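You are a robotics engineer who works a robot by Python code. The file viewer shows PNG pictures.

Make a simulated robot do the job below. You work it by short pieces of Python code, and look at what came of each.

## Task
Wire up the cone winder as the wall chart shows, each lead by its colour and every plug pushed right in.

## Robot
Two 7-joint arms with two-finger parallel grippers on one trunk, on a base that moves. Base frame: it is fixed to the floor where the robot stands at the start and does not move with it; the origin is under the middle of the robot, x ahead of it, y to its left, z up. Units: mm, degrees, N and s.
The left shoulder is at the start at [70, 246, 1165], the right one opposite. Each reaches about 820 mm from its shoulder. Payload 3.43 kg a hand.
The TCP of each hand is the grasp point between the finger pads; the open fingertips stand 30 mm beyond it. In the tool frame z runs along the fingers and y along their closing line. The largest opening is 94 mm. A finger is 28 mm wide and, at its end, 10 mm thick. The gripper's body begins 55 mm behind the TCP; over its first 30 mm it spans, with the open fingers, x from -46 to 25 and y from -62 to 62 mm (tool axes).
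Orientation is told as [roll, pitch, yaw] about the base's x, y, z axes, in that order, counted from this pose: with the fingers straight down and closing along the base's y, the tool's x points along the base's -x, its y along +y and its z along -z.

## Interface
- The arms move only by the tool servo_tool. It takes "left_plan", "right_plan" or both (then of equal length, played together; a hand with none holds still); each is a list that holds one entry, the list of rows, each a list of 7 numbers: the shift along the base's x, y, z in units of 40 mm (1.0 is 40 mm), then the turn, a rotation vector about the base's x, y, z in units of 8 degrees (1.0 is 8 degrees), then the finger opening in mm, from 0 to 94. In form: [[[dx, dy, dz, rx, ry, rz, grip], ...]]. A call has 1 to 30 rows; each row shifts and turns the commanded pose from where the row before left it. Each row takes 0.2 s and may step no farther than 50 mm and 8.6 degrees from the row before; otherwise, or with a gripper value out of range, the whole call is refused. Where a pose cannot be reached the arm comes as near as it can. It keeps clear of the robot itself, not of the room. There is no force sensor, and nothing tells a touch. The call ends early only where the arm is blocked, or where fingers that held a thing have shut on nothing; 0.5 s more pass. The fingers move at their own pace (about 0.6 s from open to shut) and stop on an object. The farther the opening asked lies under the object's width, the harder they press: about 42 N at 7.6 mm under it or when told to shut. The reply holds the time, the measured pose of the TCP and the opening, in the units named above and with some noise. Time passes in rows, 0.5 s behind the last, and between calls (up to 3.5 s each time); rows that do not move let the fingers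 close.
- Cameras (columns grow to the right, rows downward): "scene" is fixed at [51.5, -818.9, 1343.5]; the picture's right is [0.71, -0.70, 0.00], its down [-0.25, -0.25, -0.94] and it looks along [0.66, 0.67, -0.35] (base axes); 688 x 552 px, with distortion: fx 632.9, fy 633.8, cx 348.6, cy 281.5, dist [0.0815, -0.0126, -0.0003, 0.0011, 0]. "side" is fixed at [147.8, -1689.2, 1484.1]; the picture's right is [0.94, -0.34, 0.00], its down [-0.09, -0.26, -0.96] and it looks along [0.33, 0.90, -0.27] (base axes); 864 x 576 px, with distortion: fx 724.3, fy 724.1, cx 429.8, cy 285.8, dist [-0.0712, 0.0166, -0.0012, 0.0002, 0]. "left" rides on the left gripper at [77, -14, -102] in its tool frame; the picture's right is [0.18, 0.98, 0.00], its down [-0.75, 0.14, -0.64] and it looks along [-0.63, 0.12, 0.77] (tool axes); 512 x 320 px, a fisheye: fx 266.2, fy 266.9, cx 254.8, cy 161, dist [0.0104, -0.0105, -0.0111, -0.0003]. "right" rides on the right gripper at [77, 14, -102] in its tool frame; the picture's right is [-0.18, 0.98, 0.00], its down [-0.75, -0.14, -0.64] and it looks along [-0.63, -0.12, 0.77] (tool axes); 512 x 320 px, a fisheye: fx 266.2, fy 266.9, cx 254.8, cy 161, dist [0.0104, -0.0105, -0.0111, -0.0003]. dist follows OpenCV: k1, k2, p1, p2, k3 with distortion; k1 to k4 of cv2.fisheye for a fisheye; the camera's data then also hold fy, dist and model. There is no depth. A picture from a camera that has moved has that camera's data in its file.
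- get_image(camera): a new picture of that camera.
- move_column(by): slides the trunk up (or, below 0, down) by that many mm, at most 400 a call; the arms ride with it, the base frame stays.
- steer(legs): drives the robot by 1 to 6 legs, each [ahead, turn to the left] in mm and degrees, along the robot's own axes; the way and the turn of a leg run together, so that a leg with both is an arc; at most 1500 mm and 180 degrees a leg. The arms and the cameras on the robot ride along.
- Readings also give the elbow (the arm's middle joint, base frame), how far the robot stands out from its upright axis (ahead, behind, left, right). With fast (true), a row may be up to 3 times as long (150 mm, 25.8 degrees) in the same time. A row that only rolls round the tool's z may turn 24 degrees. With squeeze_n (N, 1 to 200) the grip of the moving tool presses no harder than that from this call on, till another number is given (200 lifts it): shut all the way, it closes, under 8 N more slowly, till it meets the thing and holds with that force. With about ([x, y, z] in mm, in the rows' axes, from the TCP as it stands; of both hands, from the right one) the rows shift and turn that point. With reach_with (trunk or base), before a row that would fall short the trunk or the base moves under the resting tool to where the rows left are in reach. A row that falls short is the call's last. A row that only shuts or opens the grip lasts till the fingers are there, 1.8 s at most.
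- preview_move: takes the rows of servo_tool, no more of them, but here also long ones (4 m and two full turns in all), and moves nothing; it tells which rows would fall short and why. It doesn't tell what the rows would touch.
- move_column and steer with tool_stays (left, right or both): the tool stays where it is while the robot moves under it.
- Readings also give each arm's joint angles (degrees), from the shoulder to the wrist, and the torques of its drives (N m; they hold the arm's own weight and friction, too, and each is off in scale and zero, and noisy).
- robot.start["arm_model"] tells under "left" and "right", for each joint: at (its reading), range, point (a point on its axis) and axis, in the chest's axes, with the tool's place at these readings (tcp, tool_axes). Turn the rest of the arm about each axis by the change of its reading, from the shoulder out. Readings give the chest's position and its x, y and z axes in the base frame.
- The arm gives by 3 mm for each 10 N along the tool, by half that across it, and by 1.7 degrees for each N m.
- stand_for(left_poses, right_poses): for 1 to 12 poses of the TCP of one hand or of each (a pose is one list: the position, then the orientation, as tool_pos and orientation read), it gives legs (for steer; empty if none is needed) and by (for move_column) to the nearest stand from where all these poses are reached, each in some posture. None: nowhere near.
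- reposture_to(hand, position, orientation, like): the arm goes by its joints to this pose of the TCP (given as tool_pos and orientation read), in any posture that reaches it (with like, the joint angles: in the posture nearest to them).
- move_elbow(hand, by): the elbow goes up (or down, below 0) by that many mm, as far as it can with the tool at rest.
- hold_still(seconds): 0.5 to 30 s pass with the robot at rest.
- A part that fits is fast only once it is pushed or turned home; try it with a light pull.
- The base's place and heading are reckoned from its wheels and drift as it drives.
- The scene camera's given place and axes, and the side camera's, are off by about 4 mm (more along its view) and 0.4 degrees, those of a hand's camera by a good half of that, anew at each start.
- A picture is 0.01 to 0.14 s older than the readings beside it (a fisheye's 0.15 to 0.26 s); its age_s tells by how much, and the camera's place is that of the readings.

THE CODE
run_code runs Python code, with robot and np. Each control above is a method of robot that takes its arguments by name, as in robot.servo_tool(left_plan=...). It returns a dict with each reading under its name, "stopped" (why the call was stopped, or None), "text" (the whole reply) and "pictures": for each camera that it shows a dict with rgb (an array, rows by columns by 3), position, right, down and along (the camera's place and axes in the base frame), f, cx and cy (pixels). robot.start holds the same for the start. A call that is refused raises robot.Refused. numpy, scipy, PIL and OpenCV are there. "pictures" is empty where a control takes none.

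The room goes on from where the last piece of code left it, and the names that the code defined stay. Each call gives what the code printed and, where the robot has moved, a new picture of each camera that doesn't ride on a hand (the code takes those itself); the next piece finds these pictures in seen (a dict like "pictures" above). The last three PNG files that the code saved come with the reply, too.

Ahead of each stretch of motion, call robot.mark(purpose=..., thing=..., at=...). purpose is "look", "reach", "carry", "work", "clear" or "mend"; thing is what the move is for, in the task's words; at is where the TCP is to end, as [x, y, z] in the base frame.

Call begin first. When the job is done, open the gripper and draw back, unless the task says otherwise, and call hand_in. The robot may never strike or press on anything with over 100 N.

Request:
begin()

```text
The code runs in /workdir/runs/start0.
clock: 0.0
left_tool_pos: [556.1, 187.0, 1232.6]
left_orientation: [0.0, 0.0, 0.0]
left_opening: 94.1
left_joint angles: [151.8, 6.8, 20.1, 67.2, 18.7, -106.5, 49.4]
left_joint torques: [13.75, 2.2, 1.68, -8.86, 0.03, -0.11, -0.04]
left_elbow: [229.8, 269.2, 1405.3]
right_tool_pos: [370.2, -205.3, 1180.3]
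right_orientation: [0.1, 0.0, 0.1]
right_opening: 94.0
right_joint angles: [163.7, 50.5, 46.5, 119.8, -10.5, -108.9, 86.5]
right_joint torques: [7.89, -3.77, 5.66, -5.34, 0.04, 0.01, -0.04]
right_elbow: [148.2, -455.4, 1350.3]
trunk travel left (down, up): [-745.0, 95.0]
robot x, y, heading: [-0.2, 0.4, 0.1]
stands out: [616.0, 272.0, 336.0, 534.0]
chest position: [0.8, 0.5, 1165.1]
chest axes: [[1.0, 0.0, -0.0001], [0.0, 1.0, 0.0001], [0.0001, -0.0001, 1.0]]
at 0 s; pictures: scene, side
```

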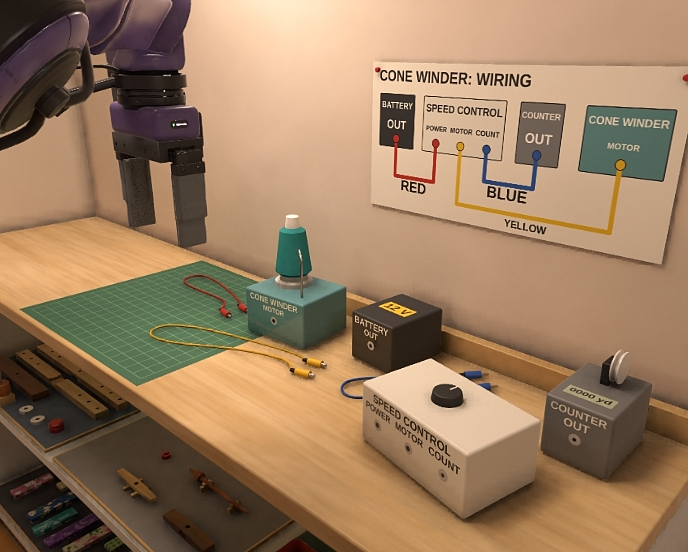

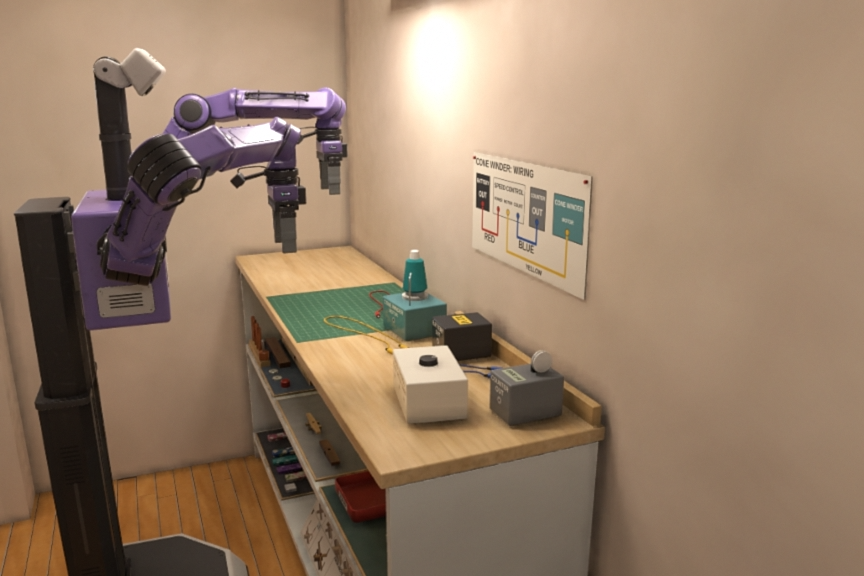

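```python
import cv2, json
from PIL import Image
print(robot.start.keys())
print(robot.start['arm_model'])
P={}
for c in ['scene','side','left','right']:
    r=robot.get_image(camera=c)
    p=r['pictures'][c]
    P[c]=p
    print(c,{k:v for k,v in p.items() if k!='rgb'})
def save(p,name,box=None,s=2):
    im=Image.fromarray(p['rgb'] if isinstance(p,dict) else p)
    if box: im=im.crop(box)
    im=im.resize((int(im.width*s),int(im.height*s)),Image.BICUBIC)
    im.save(name)
save(P['scene'],'a.png',(130,200,688,552),3)
save(P['left'],'l.png');save(P['right'],'r.png')
```

```text
dict_keys(['stopped', 'text', 'clock', 'left_tool_pos', 'left_orientation', 'left_opening', 'left_joint angles', 'left_joint torques', 'left_elbow', 'right_tool_pos', 'right_orientation', 'right_opening', 'right_joint angles', 'right_joint torques', 'right_elbow', 'trunk travel left (down, up)', 'robot x, y, heading', 'stands out', 'chest position', 'chest axes', 'pictures', 'arm_model'])
{'left': {'at': [151.8, 6.77, 20.09, 67.2, 18.73, -106.49, 49.42], 'range': [[-66.0, 170.0], [-23.0, 147.0], [-147.0, 147.0], [2.0, 144.0], [-164.0, 164.0], [-164.0, 164.0], [-172.0, 172.0]], 'point': [[69.9, 177.1, 0.1], [69.9, 246.3, 0.1], [110.6, 256.6, 76.1], [230.8, 270.4, 241.4], [336.9, 248.7, 266.0], [555.8, 187.6, 257.6], [555.8, 187.6, 202.6]], 'axis': [[0.0, -1.0, 0.0001], [-0.8814, 0.0, 0.4724], [-0.4691, -0.1179, -0.8752], [0.2505, 0.9326, -0.2599], [-0.9625, 0.2688, 0.0369], [-0.6578, -0.5634, 0.4999], [-0.0004, 0.0, 1.0]], 'slides': [False, False, False, False, False, False, False], 'tcp': [555.9, 187.6, 67.6], 'tool_axes': [[-1.0, -0.0002, -0.0004], [-0.0002, 1.0, 0.0], [0.0004, 0.0, -1.0]]}, 'right': {'at': [163.74, 50.51, 46.47, 119.82, -10.54, -108.92, 86.52], 'range': [[-66.0, 170.0], [-23.0,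 147.0], [-147.0, 147.0], [2.0, 144.0], [-164.0, 164.0], [-164.0, 164.0], [-172.0, 172.0]], 'point': [[69.9, -177.0, 0.1], [69.9, -246.2, 0.1], [85.3, -313.2, 53.1], [145.6, -456.0, 187.1], [228.8, -385.2, 207.4], [370.0, -206.9, 206.3], [370.1, -206.8, 151.3]], 'axis': [[0.0, -1.0, 0.0001], [0.96, 0.0, -0.2799], [0.178, -0.7717, 0.6105], [-0.5473, 0.438, 0.7132], [0.6211, 0.7838, -0.0048], [0.8654, -0.0506, -0.4985], [0.002, 0.0012, -1.0]], 'slides': [False, False, False, False, False, False, False], 'tcp': [370.4, -206.7, 16.3], 'tool_axes': [[-1.0, -0.0015, -0.002], [-0.0015, 1.0, 0.0012], [0.002, 0.0012, -1.0]]}}
scene {'position': array([  51.5, -818.9, 1343.5]), 'right': array([ 0.7123, -0.7019,  0.    ]), 'down': array([-0.2452, -0.2488, -0.937 ]), 'along': array([ 0.6577,  0.6674, -0.3493]), 'f': 632.9, 'cx': 348.6, 'cy': 281.5, 'fy': 633.8, 'dist': array([ 0.0815, -0.0126, -0.0003,  0.0011,  0.    ]), 'model': 'radial', 'age_s': 0.034}
side {'position': array([  147.8, -1689.2,  1484.1]), 'right': array([ 0.9395, -0.3425,  0.    ]), 'down': array([-0.0934, -0.2563, -0.9621]), 'along': array([ 0.3295,  0.9039, -0.2727]), 'f': 724.3, 'cx': 429.8, 'cy': 285.8, 'fy': 724.1, 'dist': array([-0.0712,  0.0166, -0.0012,  0.0002,  0.    ]), 'model': 'radial', 'age_s': 0.049}
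left {'position': array([ 479.9,  170.9, 1334.4]), 'right': array([-0.184 ,  0.983 ,  0.0011]), 'down': array([0.7547, 0.1405, 0.6408]), 'along': array([ 0.6297,  0.1187, -0.7677]), 'f': 266.2, 'cx': 254.8, 'cy': 161.0, 'fy': 266.9, 'dist': array([ 0.0104, -0.0105, -0.0111, -0.0003]), 'model': 'fisheye', 'age_s': 0.176}
right {'position': array([ 293.8, -192.8, 1282.7]), 'right': array([1.821e-01, 9.833e-01, 5.000e-04]), 'down': array([ 0.753 , -0.1397,  0.643 ]), 'along': array([ 0.6323, -0.1167, -0.7659]), 'f': 266.2, 'cx': 254.8, 'cy': 161.0, 'fy': 266.9, 'dist': array([ 0.0104, -0.0105, -0.0111, -0.0003]), 'model': 'fisheye', 'age_s': 0.231}
at 0 s; pictures: a.png, l.png, r.png
```

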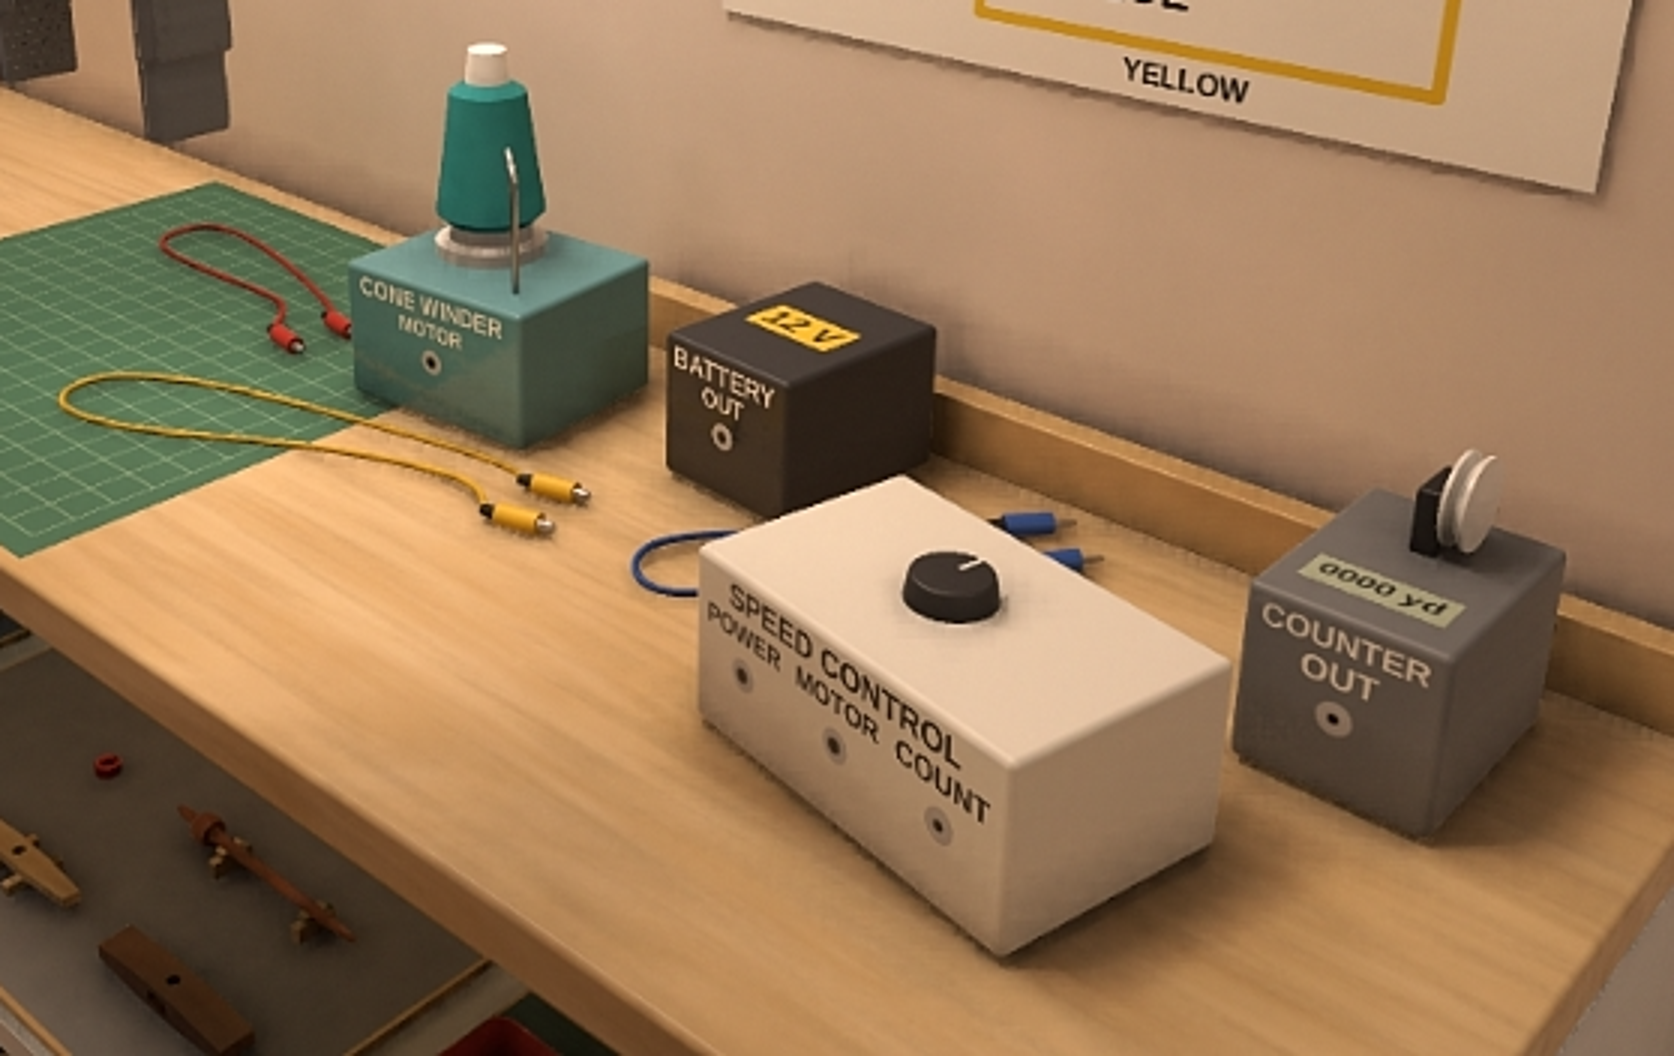

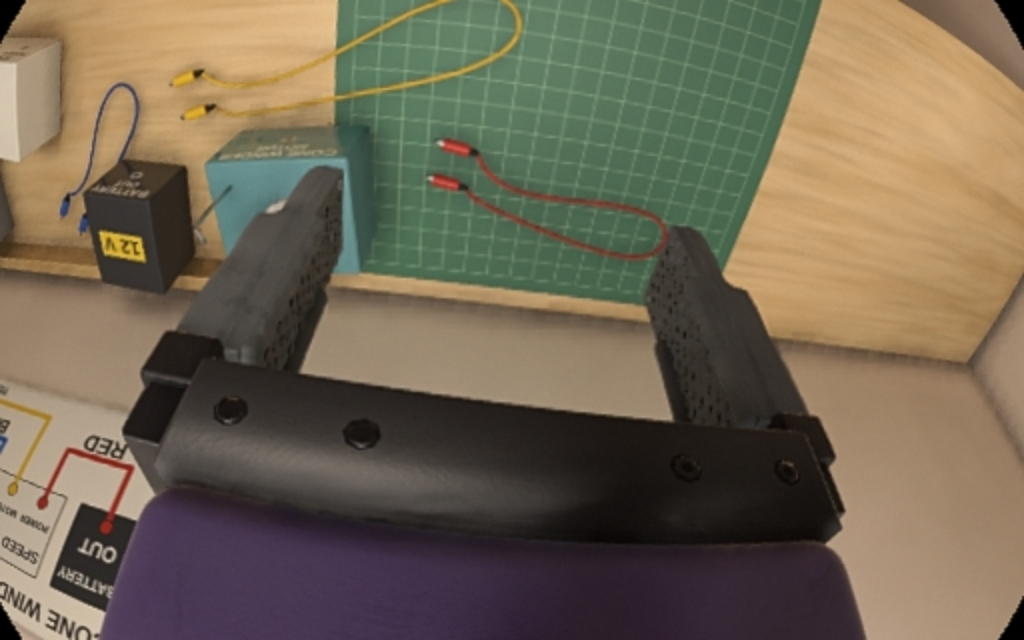

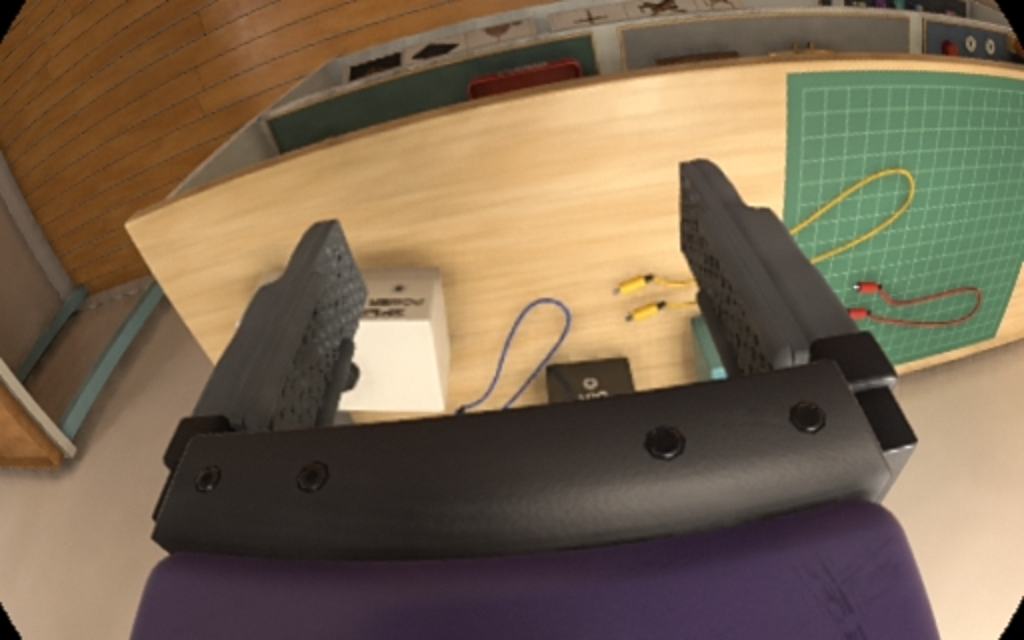

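```python
from scipy.spatial.transform import Rotation as Rot
from scipy.optimize import least_squares
from PIL import ImageDraw
def Kof(p): return np.array([[p['f'],0,p['cx']],[0,p['fy'],p['cy']],[0,0,1.]])
def Rof(p):
    M=np.array([p['right'],p['down'],p['along']],float)
    u,s,vt=np.linalg.svd(M); return u@vt
def ray(p,uv):
    a=np.array(uv,float).reshape(1,1,2)
    if p['model']=='fisheye': n=cv2.fisheye.undistortPoints(a,Kof(p),np.array(p['dist'],float).reshape(4,1))
    else: n=cv2.undistortPoints(a,Kof(p),np.array(p['dist'],float))
    d=Rof(p).T@np.array([n[0,0,0],n[0,0,1],1.]); return np.array(p['position'],float),d/np.linalg.norm(d)
def proj(p,X):
    X=np.array(X,float).reshape(-1,3); Xc=(X-np.array(p['position']))@Rof(p).T
    if p['model']=='fisheye':
        r=np.hypot(Xc[:,0],Xc[:,1]); th=np.arctan2(r,Xc[:,2]); k=p['dist']
        td=th*(1+k[0]*th**2+k[1]*th**4+k[2]*th**6+k[3]*th**8)
        o=np.c_[p['f']*td*Xc[:,0]/r+p['cx'],p['fy']*td*Xc[:,1]/r+p['cy']]
    else:
        o=cv2.projectPoints(Xc.reshape(-1,1,3),np.zeros(3),np.zeros(3),Kof(p),np.array(p['dist'],float))[0].reshape(-1,2)
    return o if len(o)>1 else o[0]
def tri(obs):
    A=np.zeros((3,3));b=np.zeros(3)
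    for p,uv in obs:
        o,d=ray(p,uv);M=np.eye(3)-np.outer(d,d);A+=M;b+=M@o
    X=np.linalg.solve(A,b)
    return X,[np.round(proj(p,X)-uv,1) for p,uv in obs]
def onz(p,uv,z):
    o,d=ray(p,uv);return o+d*(z-o[2])/d[2]
def zoom(p,name,box,s=6,pts=None,grid=10):
    im=Image.fromarray(p['rgb']).crop(box); im=im.resize((im.width*s,im.height*s),Image.BICUBIC)
    dr=ImageDraw.Draw(im)
    for x in range(-(-box[0]//grid)*grid,box[2],grid):
        X=(x-box[0]+.5)*s; dr.line([X,0,X,6],fill=(0,255,255)); dr.text((X+2,6),str(x),fill=(0,255,255))
    for y in range(-(-box[1]//grid)*grid,box[3],grid):
        Y=(y-box[1]+.5)*s; dr.line([0,Y,6,Y],fill=(0,255,255)); dr.text((8,Y-4),str(y),fill=(0,255,255))
    if pts is not None:
        for u,v in np.array(pts).reshape(-1,2):
            X=(u-box[0]+.5)*s;Y=(v-box[1]+.5)*s
            dr.line([X-5,Y,X+5,Y],fill=(255,0,255));dr.line([X,Y-5,X,Y+5],fill=(255,0,255))
    im.save(name)
def avg(cam,n=6):
    ps=[robot.get_image(camera=cam)['pictures'][cam] for i in range(n)]
    p=dict(ps[0]); p['rgb']=np.mean([q['rgb'].astype(float) for q in ps],0).round().astype(np.uint8)
    for k in ['position','right','down','along']: p[k]=np.mean([q[k] for q in ps],0)
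    return p
np.set_printoptions(precision=1,suppress=True)
P={c:avg(c) for c in P}
P0=P
print(robot.get_image(camera='left')['clock'] if 'clock' in robot.get_image(camera='left') else robot.get_image(camera='left').keys())
zoom(P['scene'],'a.png',(330,280,670,530),4,grid=20)
zoom(P['side'],'b.png',(310,240,610,450),5,grid=20)
zoom(P['scene'],'c.png',(140,200,400,400),5,grid=20)
```

```text
dict_keys(['stopped', 'text', 'taken', 'pictures'])
at 0 s; pictures: a.png, b.png, c.png
```

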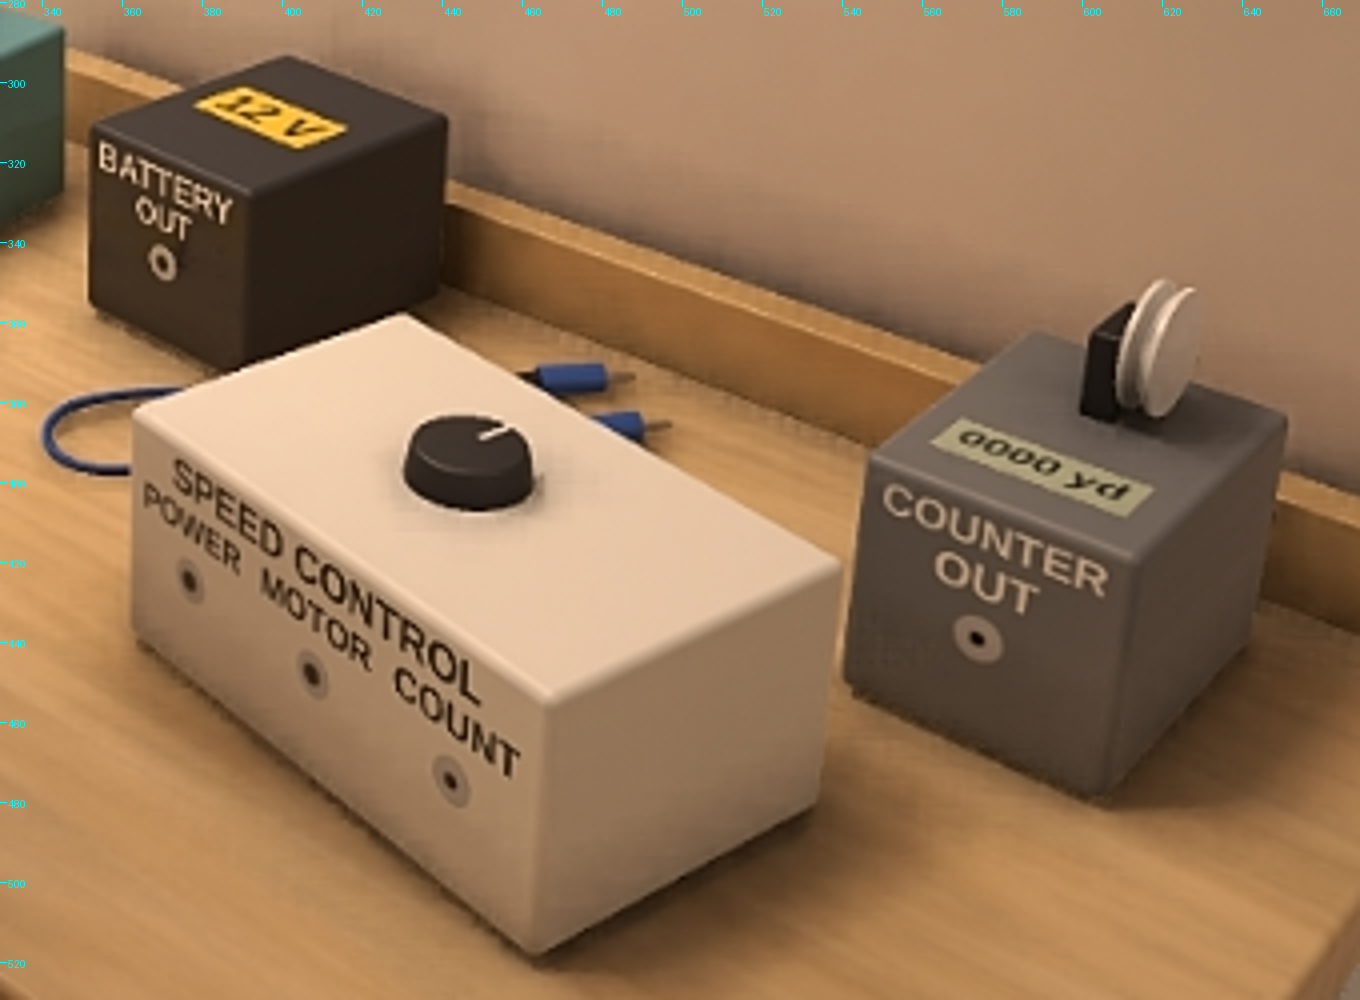

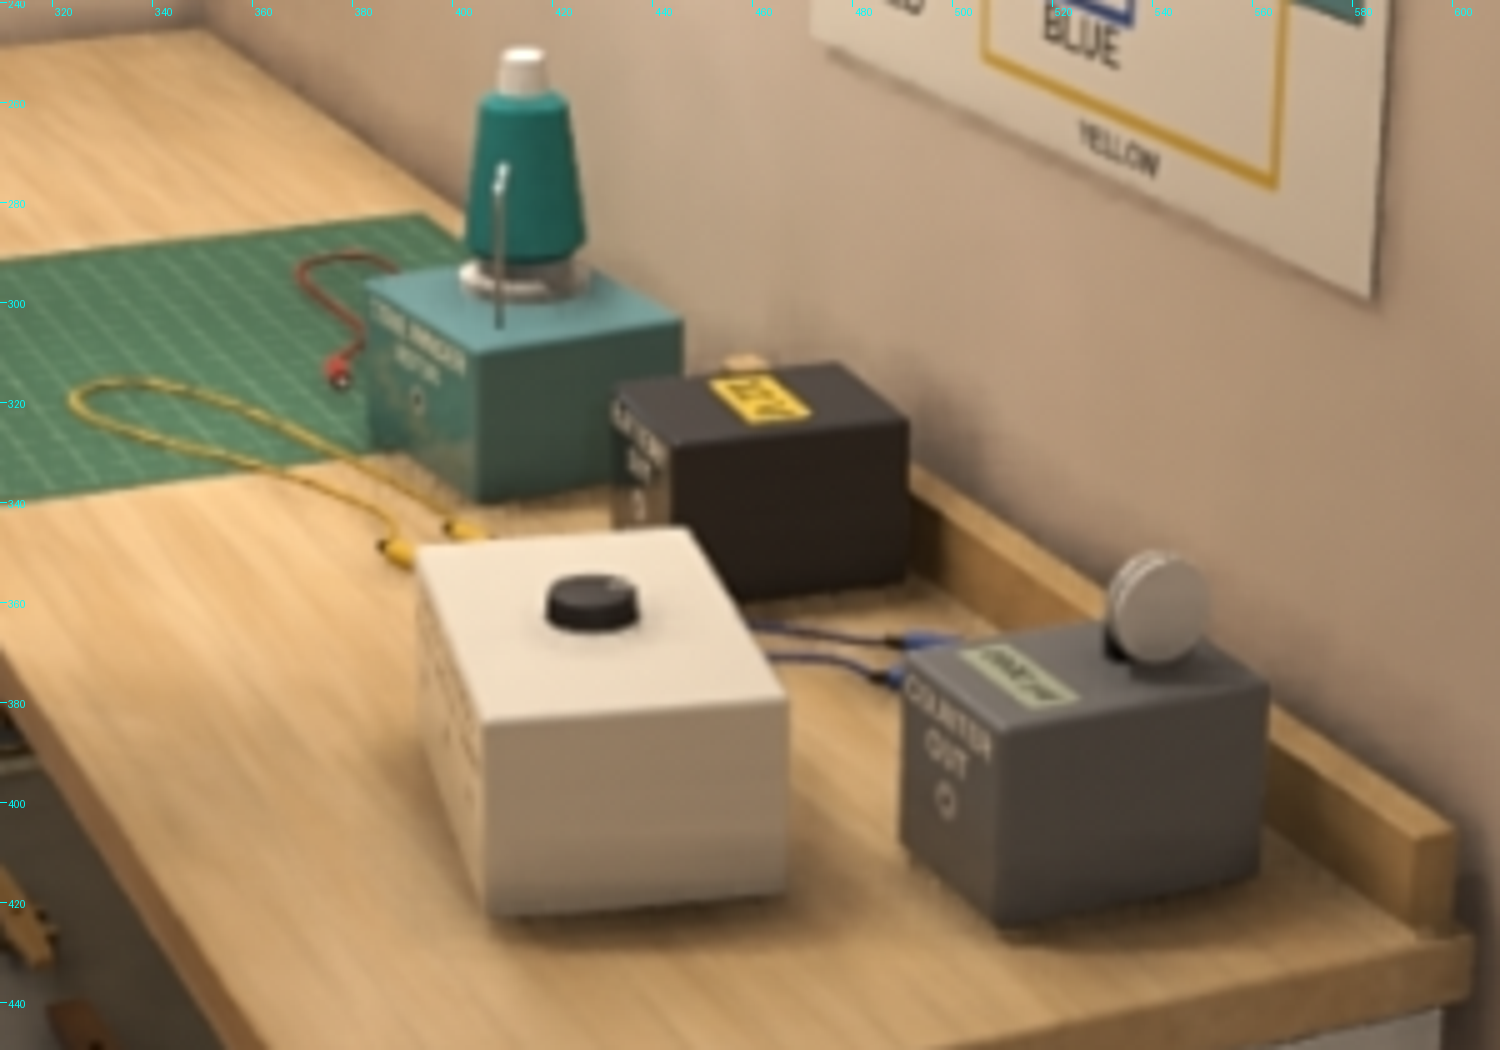

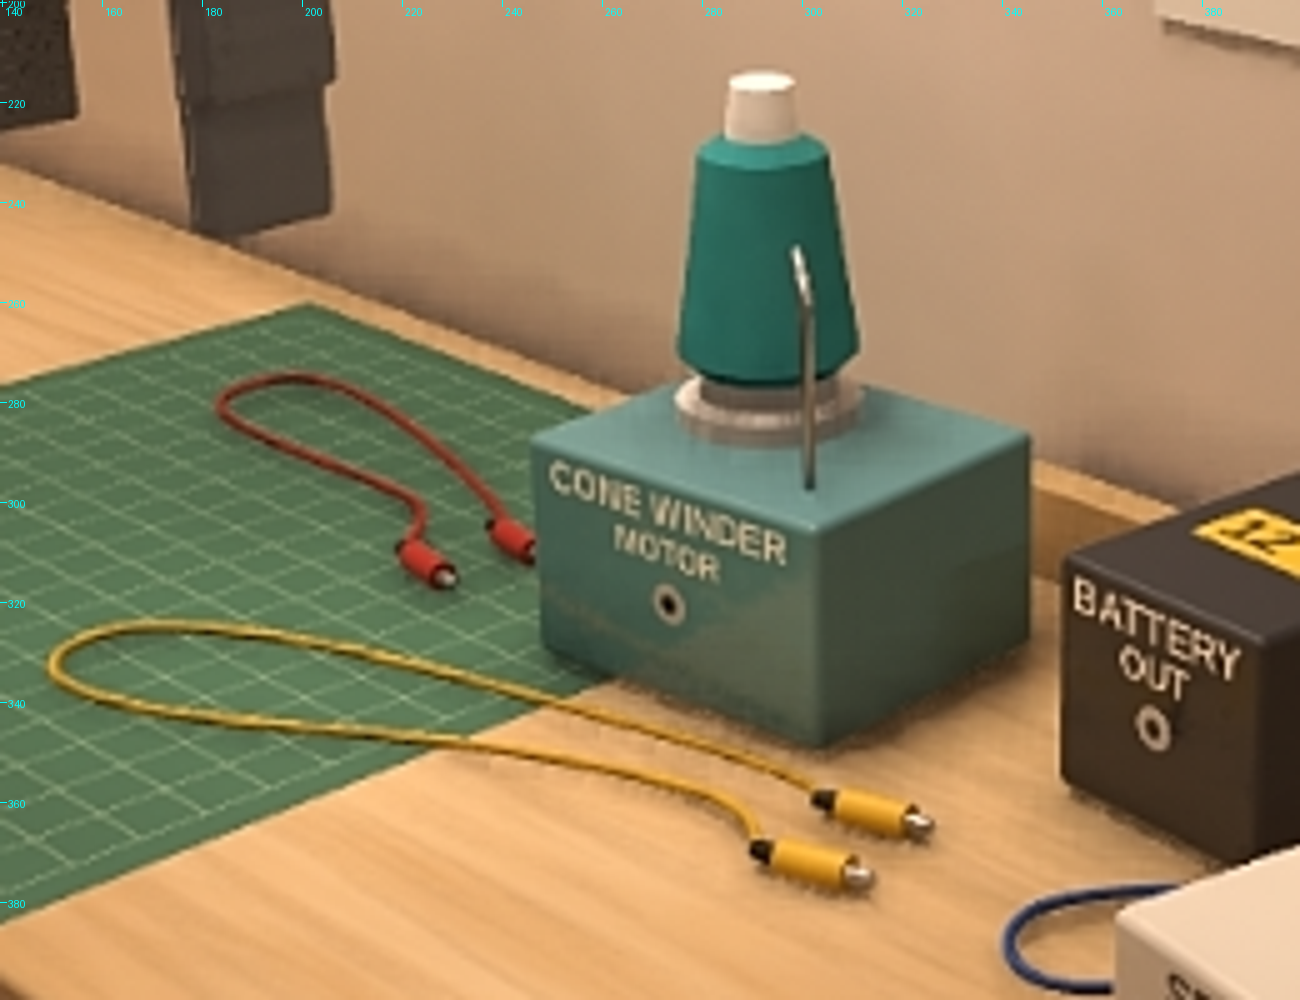

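```python
zoom(P['left'],'a.png',(0,0,200,160),7,grid=20)
zoom(P['left'],'b.png',(160,0,360,160),7,grid=20)
zoom(P['right'],'c.png',(160,70,512,220),4,grid=20)
```

```text
at 0 s; pictures: a.png, b.png, c.png
```

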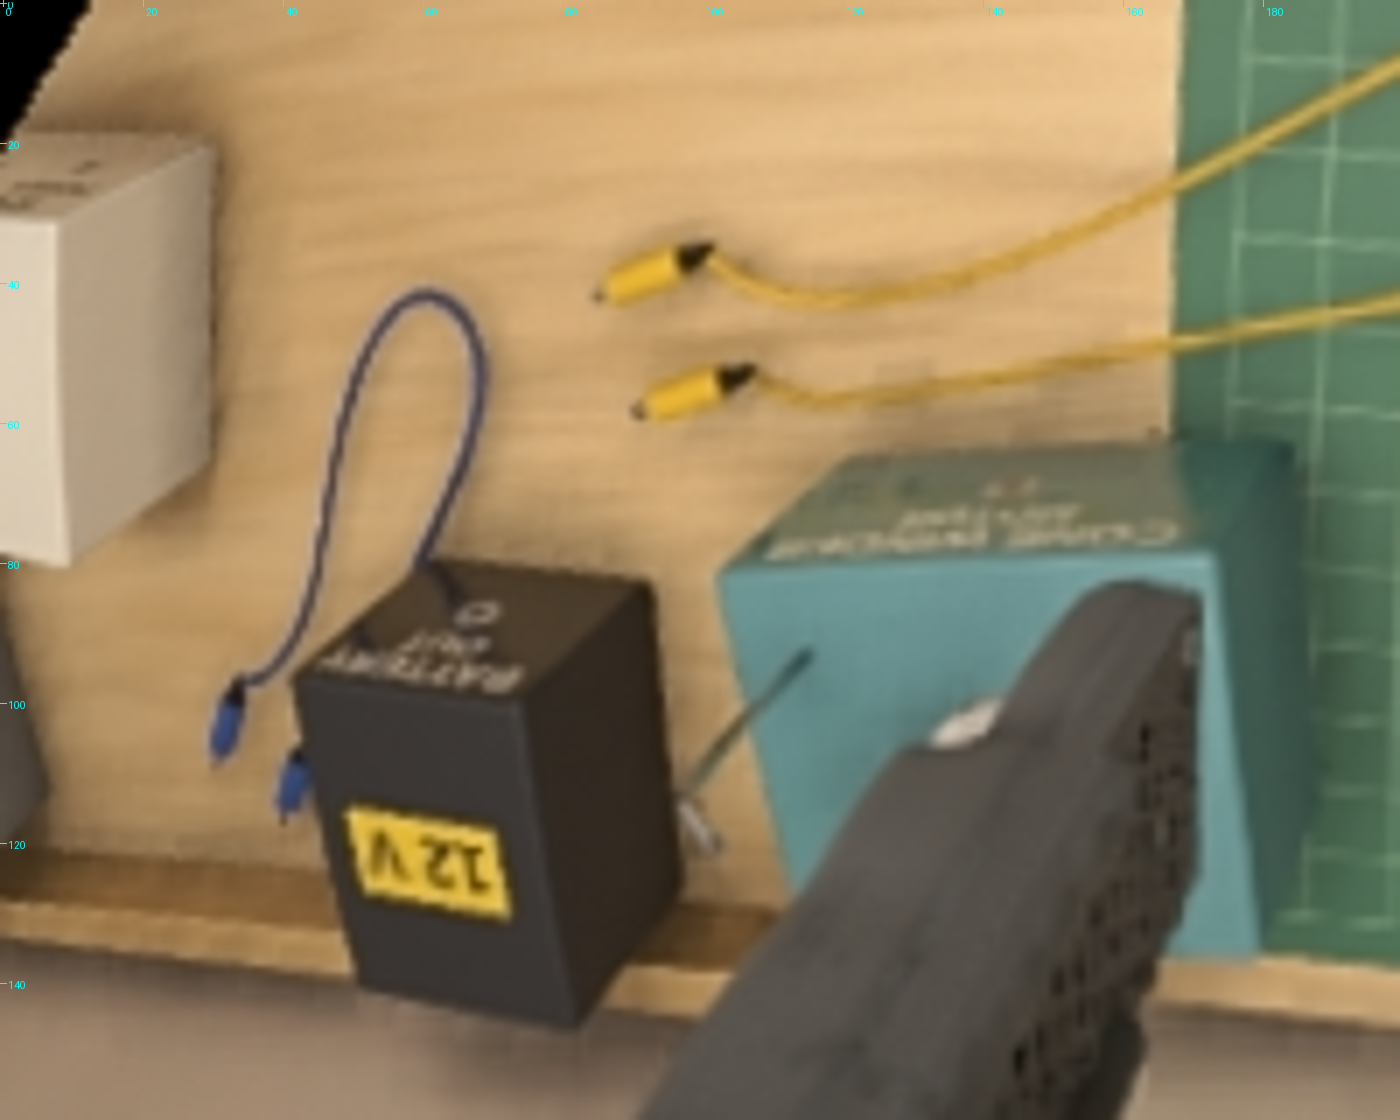

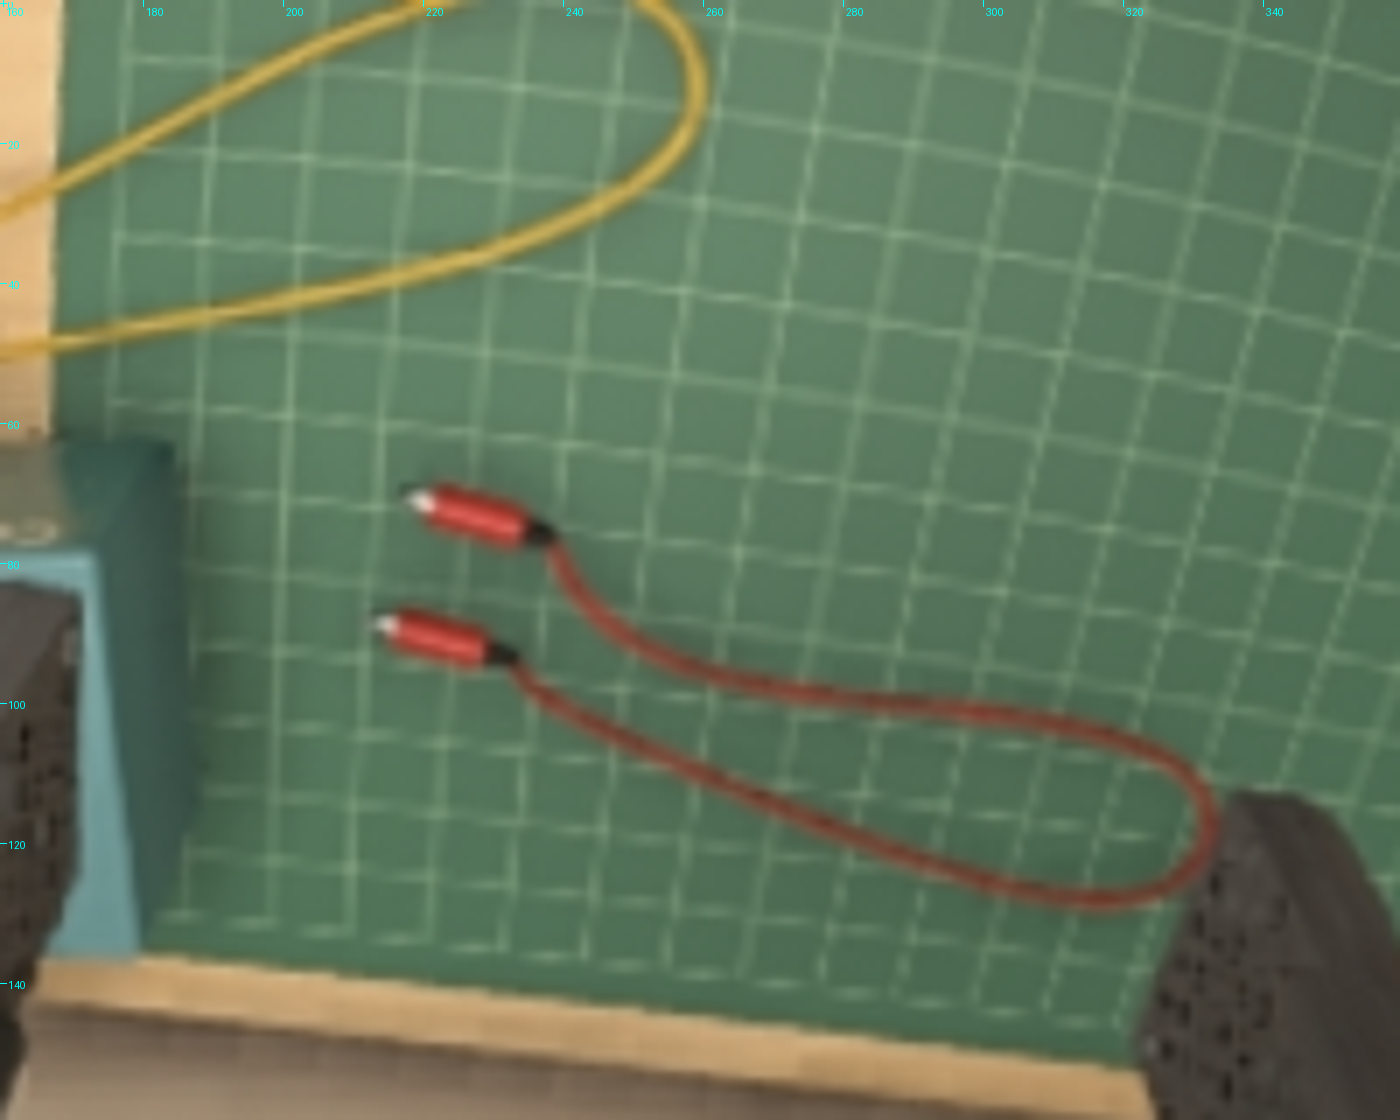

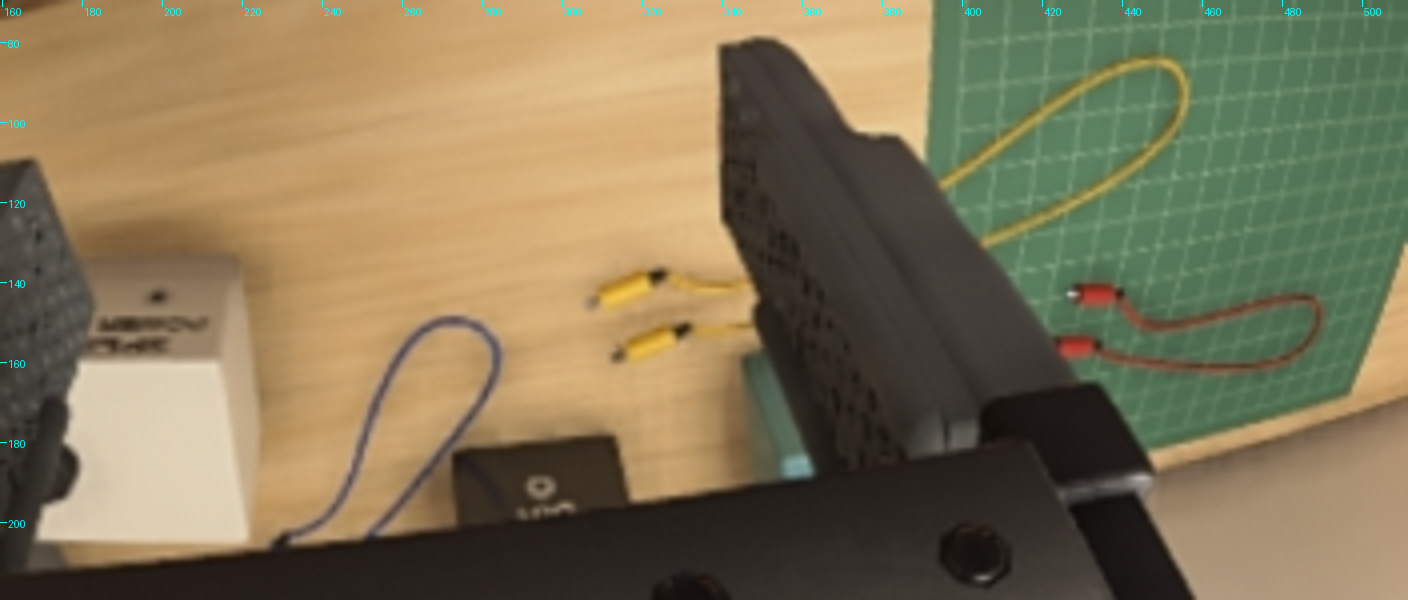

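```python
def cv(b,s,d): return {k:(b[0]+v[0]/s-.5,b[1]+v[1]/s-.5) for k,v in d.items()}
O={'scene':{**cv((330,280),4,dict(bat=(162.5,262.5),pow=(189.5,580.5),mot=(312,674),cnt=(450.5,780),ctr=(977.5,638.5),sFL=(132,412),sBL=(404,311),sBR=(841,564),sFR=(548,703),sFRb=(537,957),sBRb=(818,803),bFL=(90,126),bBL=(289,54),bBR=(448,117),bFR=(250,194),cFL=(868,458),cBR=(1288,415),cFR=(1135,560),cFRb=(1103,797),B1=(572,378))),
 **cv((140,200),5,dict(wFL=(532,438),wFR=(817,530),wBR=(1031,433),win=(669,604.5),wFRb=(820,748),Y1=(808,865),Y2=(872,813),R1=(425,563),R2=(514,540),cone=(762,80)))},
 'side':cv((310,240),5,dict(sFL=(415,548),sBL=(688,527),sBR=(787,697),sFR=(485,722),sFRb=(487,914),sBRb=(786,892),bFL=(614,385),bBL=(838,362),bBR=(909,418),bFR=(672,446),bat=(640,505),cFL=(900,655),cBR=(1270,683),cFR=(1002,732),ctr=(946,800),cFRb=(1000,925),wFL=(366,284),wFR=(478,353),wBR=(684,318),win=(417,402),wFRb=(479,503),R1=(338,371),cone=(523,53))),
 'left':{**cv((0,0),7,dict(Y1=(642,277),Y2=(683,394),bat=(477,613),win=(1012,487),pow=(88,167),bFL=(523,706),bFR=(295,677),bBL=(578,1029),bBR=(360,986),wFL=(1213,552),wFR=(720,572),sFL=(56,220),sBL=(70,567),B1=(293,786))),**cv((160,0),7,dict(R1=(478,516),R2=(441,638)))},
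 'right':cv((160,70),4,dict(pow=(157,296),bat=(541,487),Y1=(624,290),Y2=(650,343),R1=(1098,294),R2=(1076,347),sFL=(217,360),sBL=(248,541)))}
def pert(p,d):
    q=dict(p);R=Rof(p); R2=Rot.from_rotvec(np.radians(d[3:6])).as_matrix()@R
    q['position']=np.array(p['position'])+R.T@d[:3]; q['right'],q['down'],q['along']=R2; return q
names=[k for k in O['scene'] if sum(k in O[c] for c in O)>1]
X0=np.array([tri([(P0[c],O[c][k]) for c in O if k in O[c]])[0] for k in names])
cams=list(O)
def res(x):
    r=[]
    for i,c in enumerate(cams):
        d=x[6*i:6*i+6];q=pert(P0[c],d);f=1 if i<2 else .55
        r+=list(d[:3]/(3*f))+list(d[3:]/(.3*f))
        for j,k in enumerate(names):
            if k in O[c]: r+=list((proj(q,x[24+3*j:27+3*j])-O[c][k])/(0.8 if k[1] in 'FB' else .35))
    return np.array(r)
s=least_squares(res,np.r_[np.zeros(24),X0.ravel()])
print(s.cost); print(np.round(s.x[:24].reshape(4,6),2).tolist())
D={c:s.x[6*i:6*i+6] for i,c in enumerate(cams)}
Q={c:pert(P0[c],D[c]) for c in cams}
W={k:s.x[24+3*j:27+3*j] for j,k in enumerate(names)}
for k in W: print(k,W[k])
```

```text
18.07616591413552
[[-1.41, 2.12, 1.73, -0.02, 0.21, 0.2], [-0.43, 1.25, -0.47, 0.08, -0.09, -0.18], [0.87, 0.36, -2.37, -0.13, 0.07, -0.0], [-0.61, 0.8, 1.91, 0.04, 0.16, 0.11]]
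bat [ 717.  -185.9  890.5]
pow [ 559.1 -349.   890.8]
ctr [ 711.9 -533.4  889.7]
sFL [ 566.  -316.2  935.1]
sBL [ 682.3 -334.   935.7]
sBR [ 651.  -518.1  935.5]
sFR [ 536.3 -499.2  935.1]
sFRb [ 534.8 -502.3  856.9]
sBRb [ 651.2 -519.1  854.2]
bFL [ 721.5 -139.4  934.5]
bBL [ 836.7 -145.4  935.3]
bBR [ 832.2 -236.6  935.4]
bFR [ 717.3 -230.5  934.9]
cFL [ 709.8 -493.5  935.4]
cBR [ 831.4 -569.1  934.7]
cFR [ 714.7 -573.6  934.7]
cFRb [ 715.5 -574.7  854.4]
B1 [ 808.6 -321.   857.5]
wFL [659.   67.8 934.9]
wFR [677.  -67.2 934.7]
wBR [791.6 -52.5 935.7]
win [665.6  -0.2 890. ]
wFRb [675.2 -69.5 856.5]
Y1 [ 618.5 -131.6  858.1]
Y2 [ 655.4 -119.4  858.1]
R1 [666.9 154.9 858.3]
R2 [704.9 149.4 858.4]
cone [ 731.1   19.7 1063.2]
at 0 s; pictures: none, as the robot has not moved
```

```python
def topmap(p,name,xr,yr,z,s=2,grid=50,pts=None):
    # image: right = -y, up = +x
    ys=np.arange(yr[1],yr[0],-1/s);xs=np.arange(xr[1],xr[0],-1/s)
    YY,XX=np.meshgrid(ys,xs)
    uv=proj(p,np.c_[XX.ravel(),YY.ravel(),np.full(XX.size,z)]).astype(np.float32)
    im=cv2.remap(p['rgb'],uv[:,0].reshape(XX.shape),uv[:,1].reshape(XX.shape),cv2.INTER_CUBIC)
    raw=im.copy()
    im=Image.fromarray(im);dr=ImageDraw.Draw(im,'RGBA')
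    for y in np.arange(np.ceil(yr[0]/grid)*grid,yr[1],grid):
        u=(yr[1]-y)*s;dr.line([u,0,u,im.height],fill=(0,255,255,70));dr.text((u+2,2),'%d'%y,fill=(0,255,255))
    for x in np.arange(np.ceil(xr[0]/grid)*grid,xr[1],grid):
        v=(xr[1]-x)*s;dr.line([0,v,im.width,v],fill=(0,255,255,70));dr.text((2,v+2),'%d'%x,fill=(0,255,255))
    if pts is not None:
        for q in pts:
            u=(yr[1]-q[1])*s;v=(xr[1]-q[0])*s
            dr.line([u-5,v,u+5,v],fill=(255,0,255));dr.line([u,v-5,u,v+5],fill=(255,0,255))
    if name: im.save(name)
    return raw,XX,YY
bx=[W[k] for k in W if k[1] in 'FB']
topmap(Q['left'],'a.png',(400,900),(-450,450),856,1.7,pts=bx)
topmap(Q['right'],'b.png',(350,900),(-700,300),856,1.5,pts=bx)
topmap(Q['scene'],'c.png',(350,950),(-700,450),856,1.3,pts=bx);
```

```text
at 0 s; pictures: a.png, b.png, c.png
```

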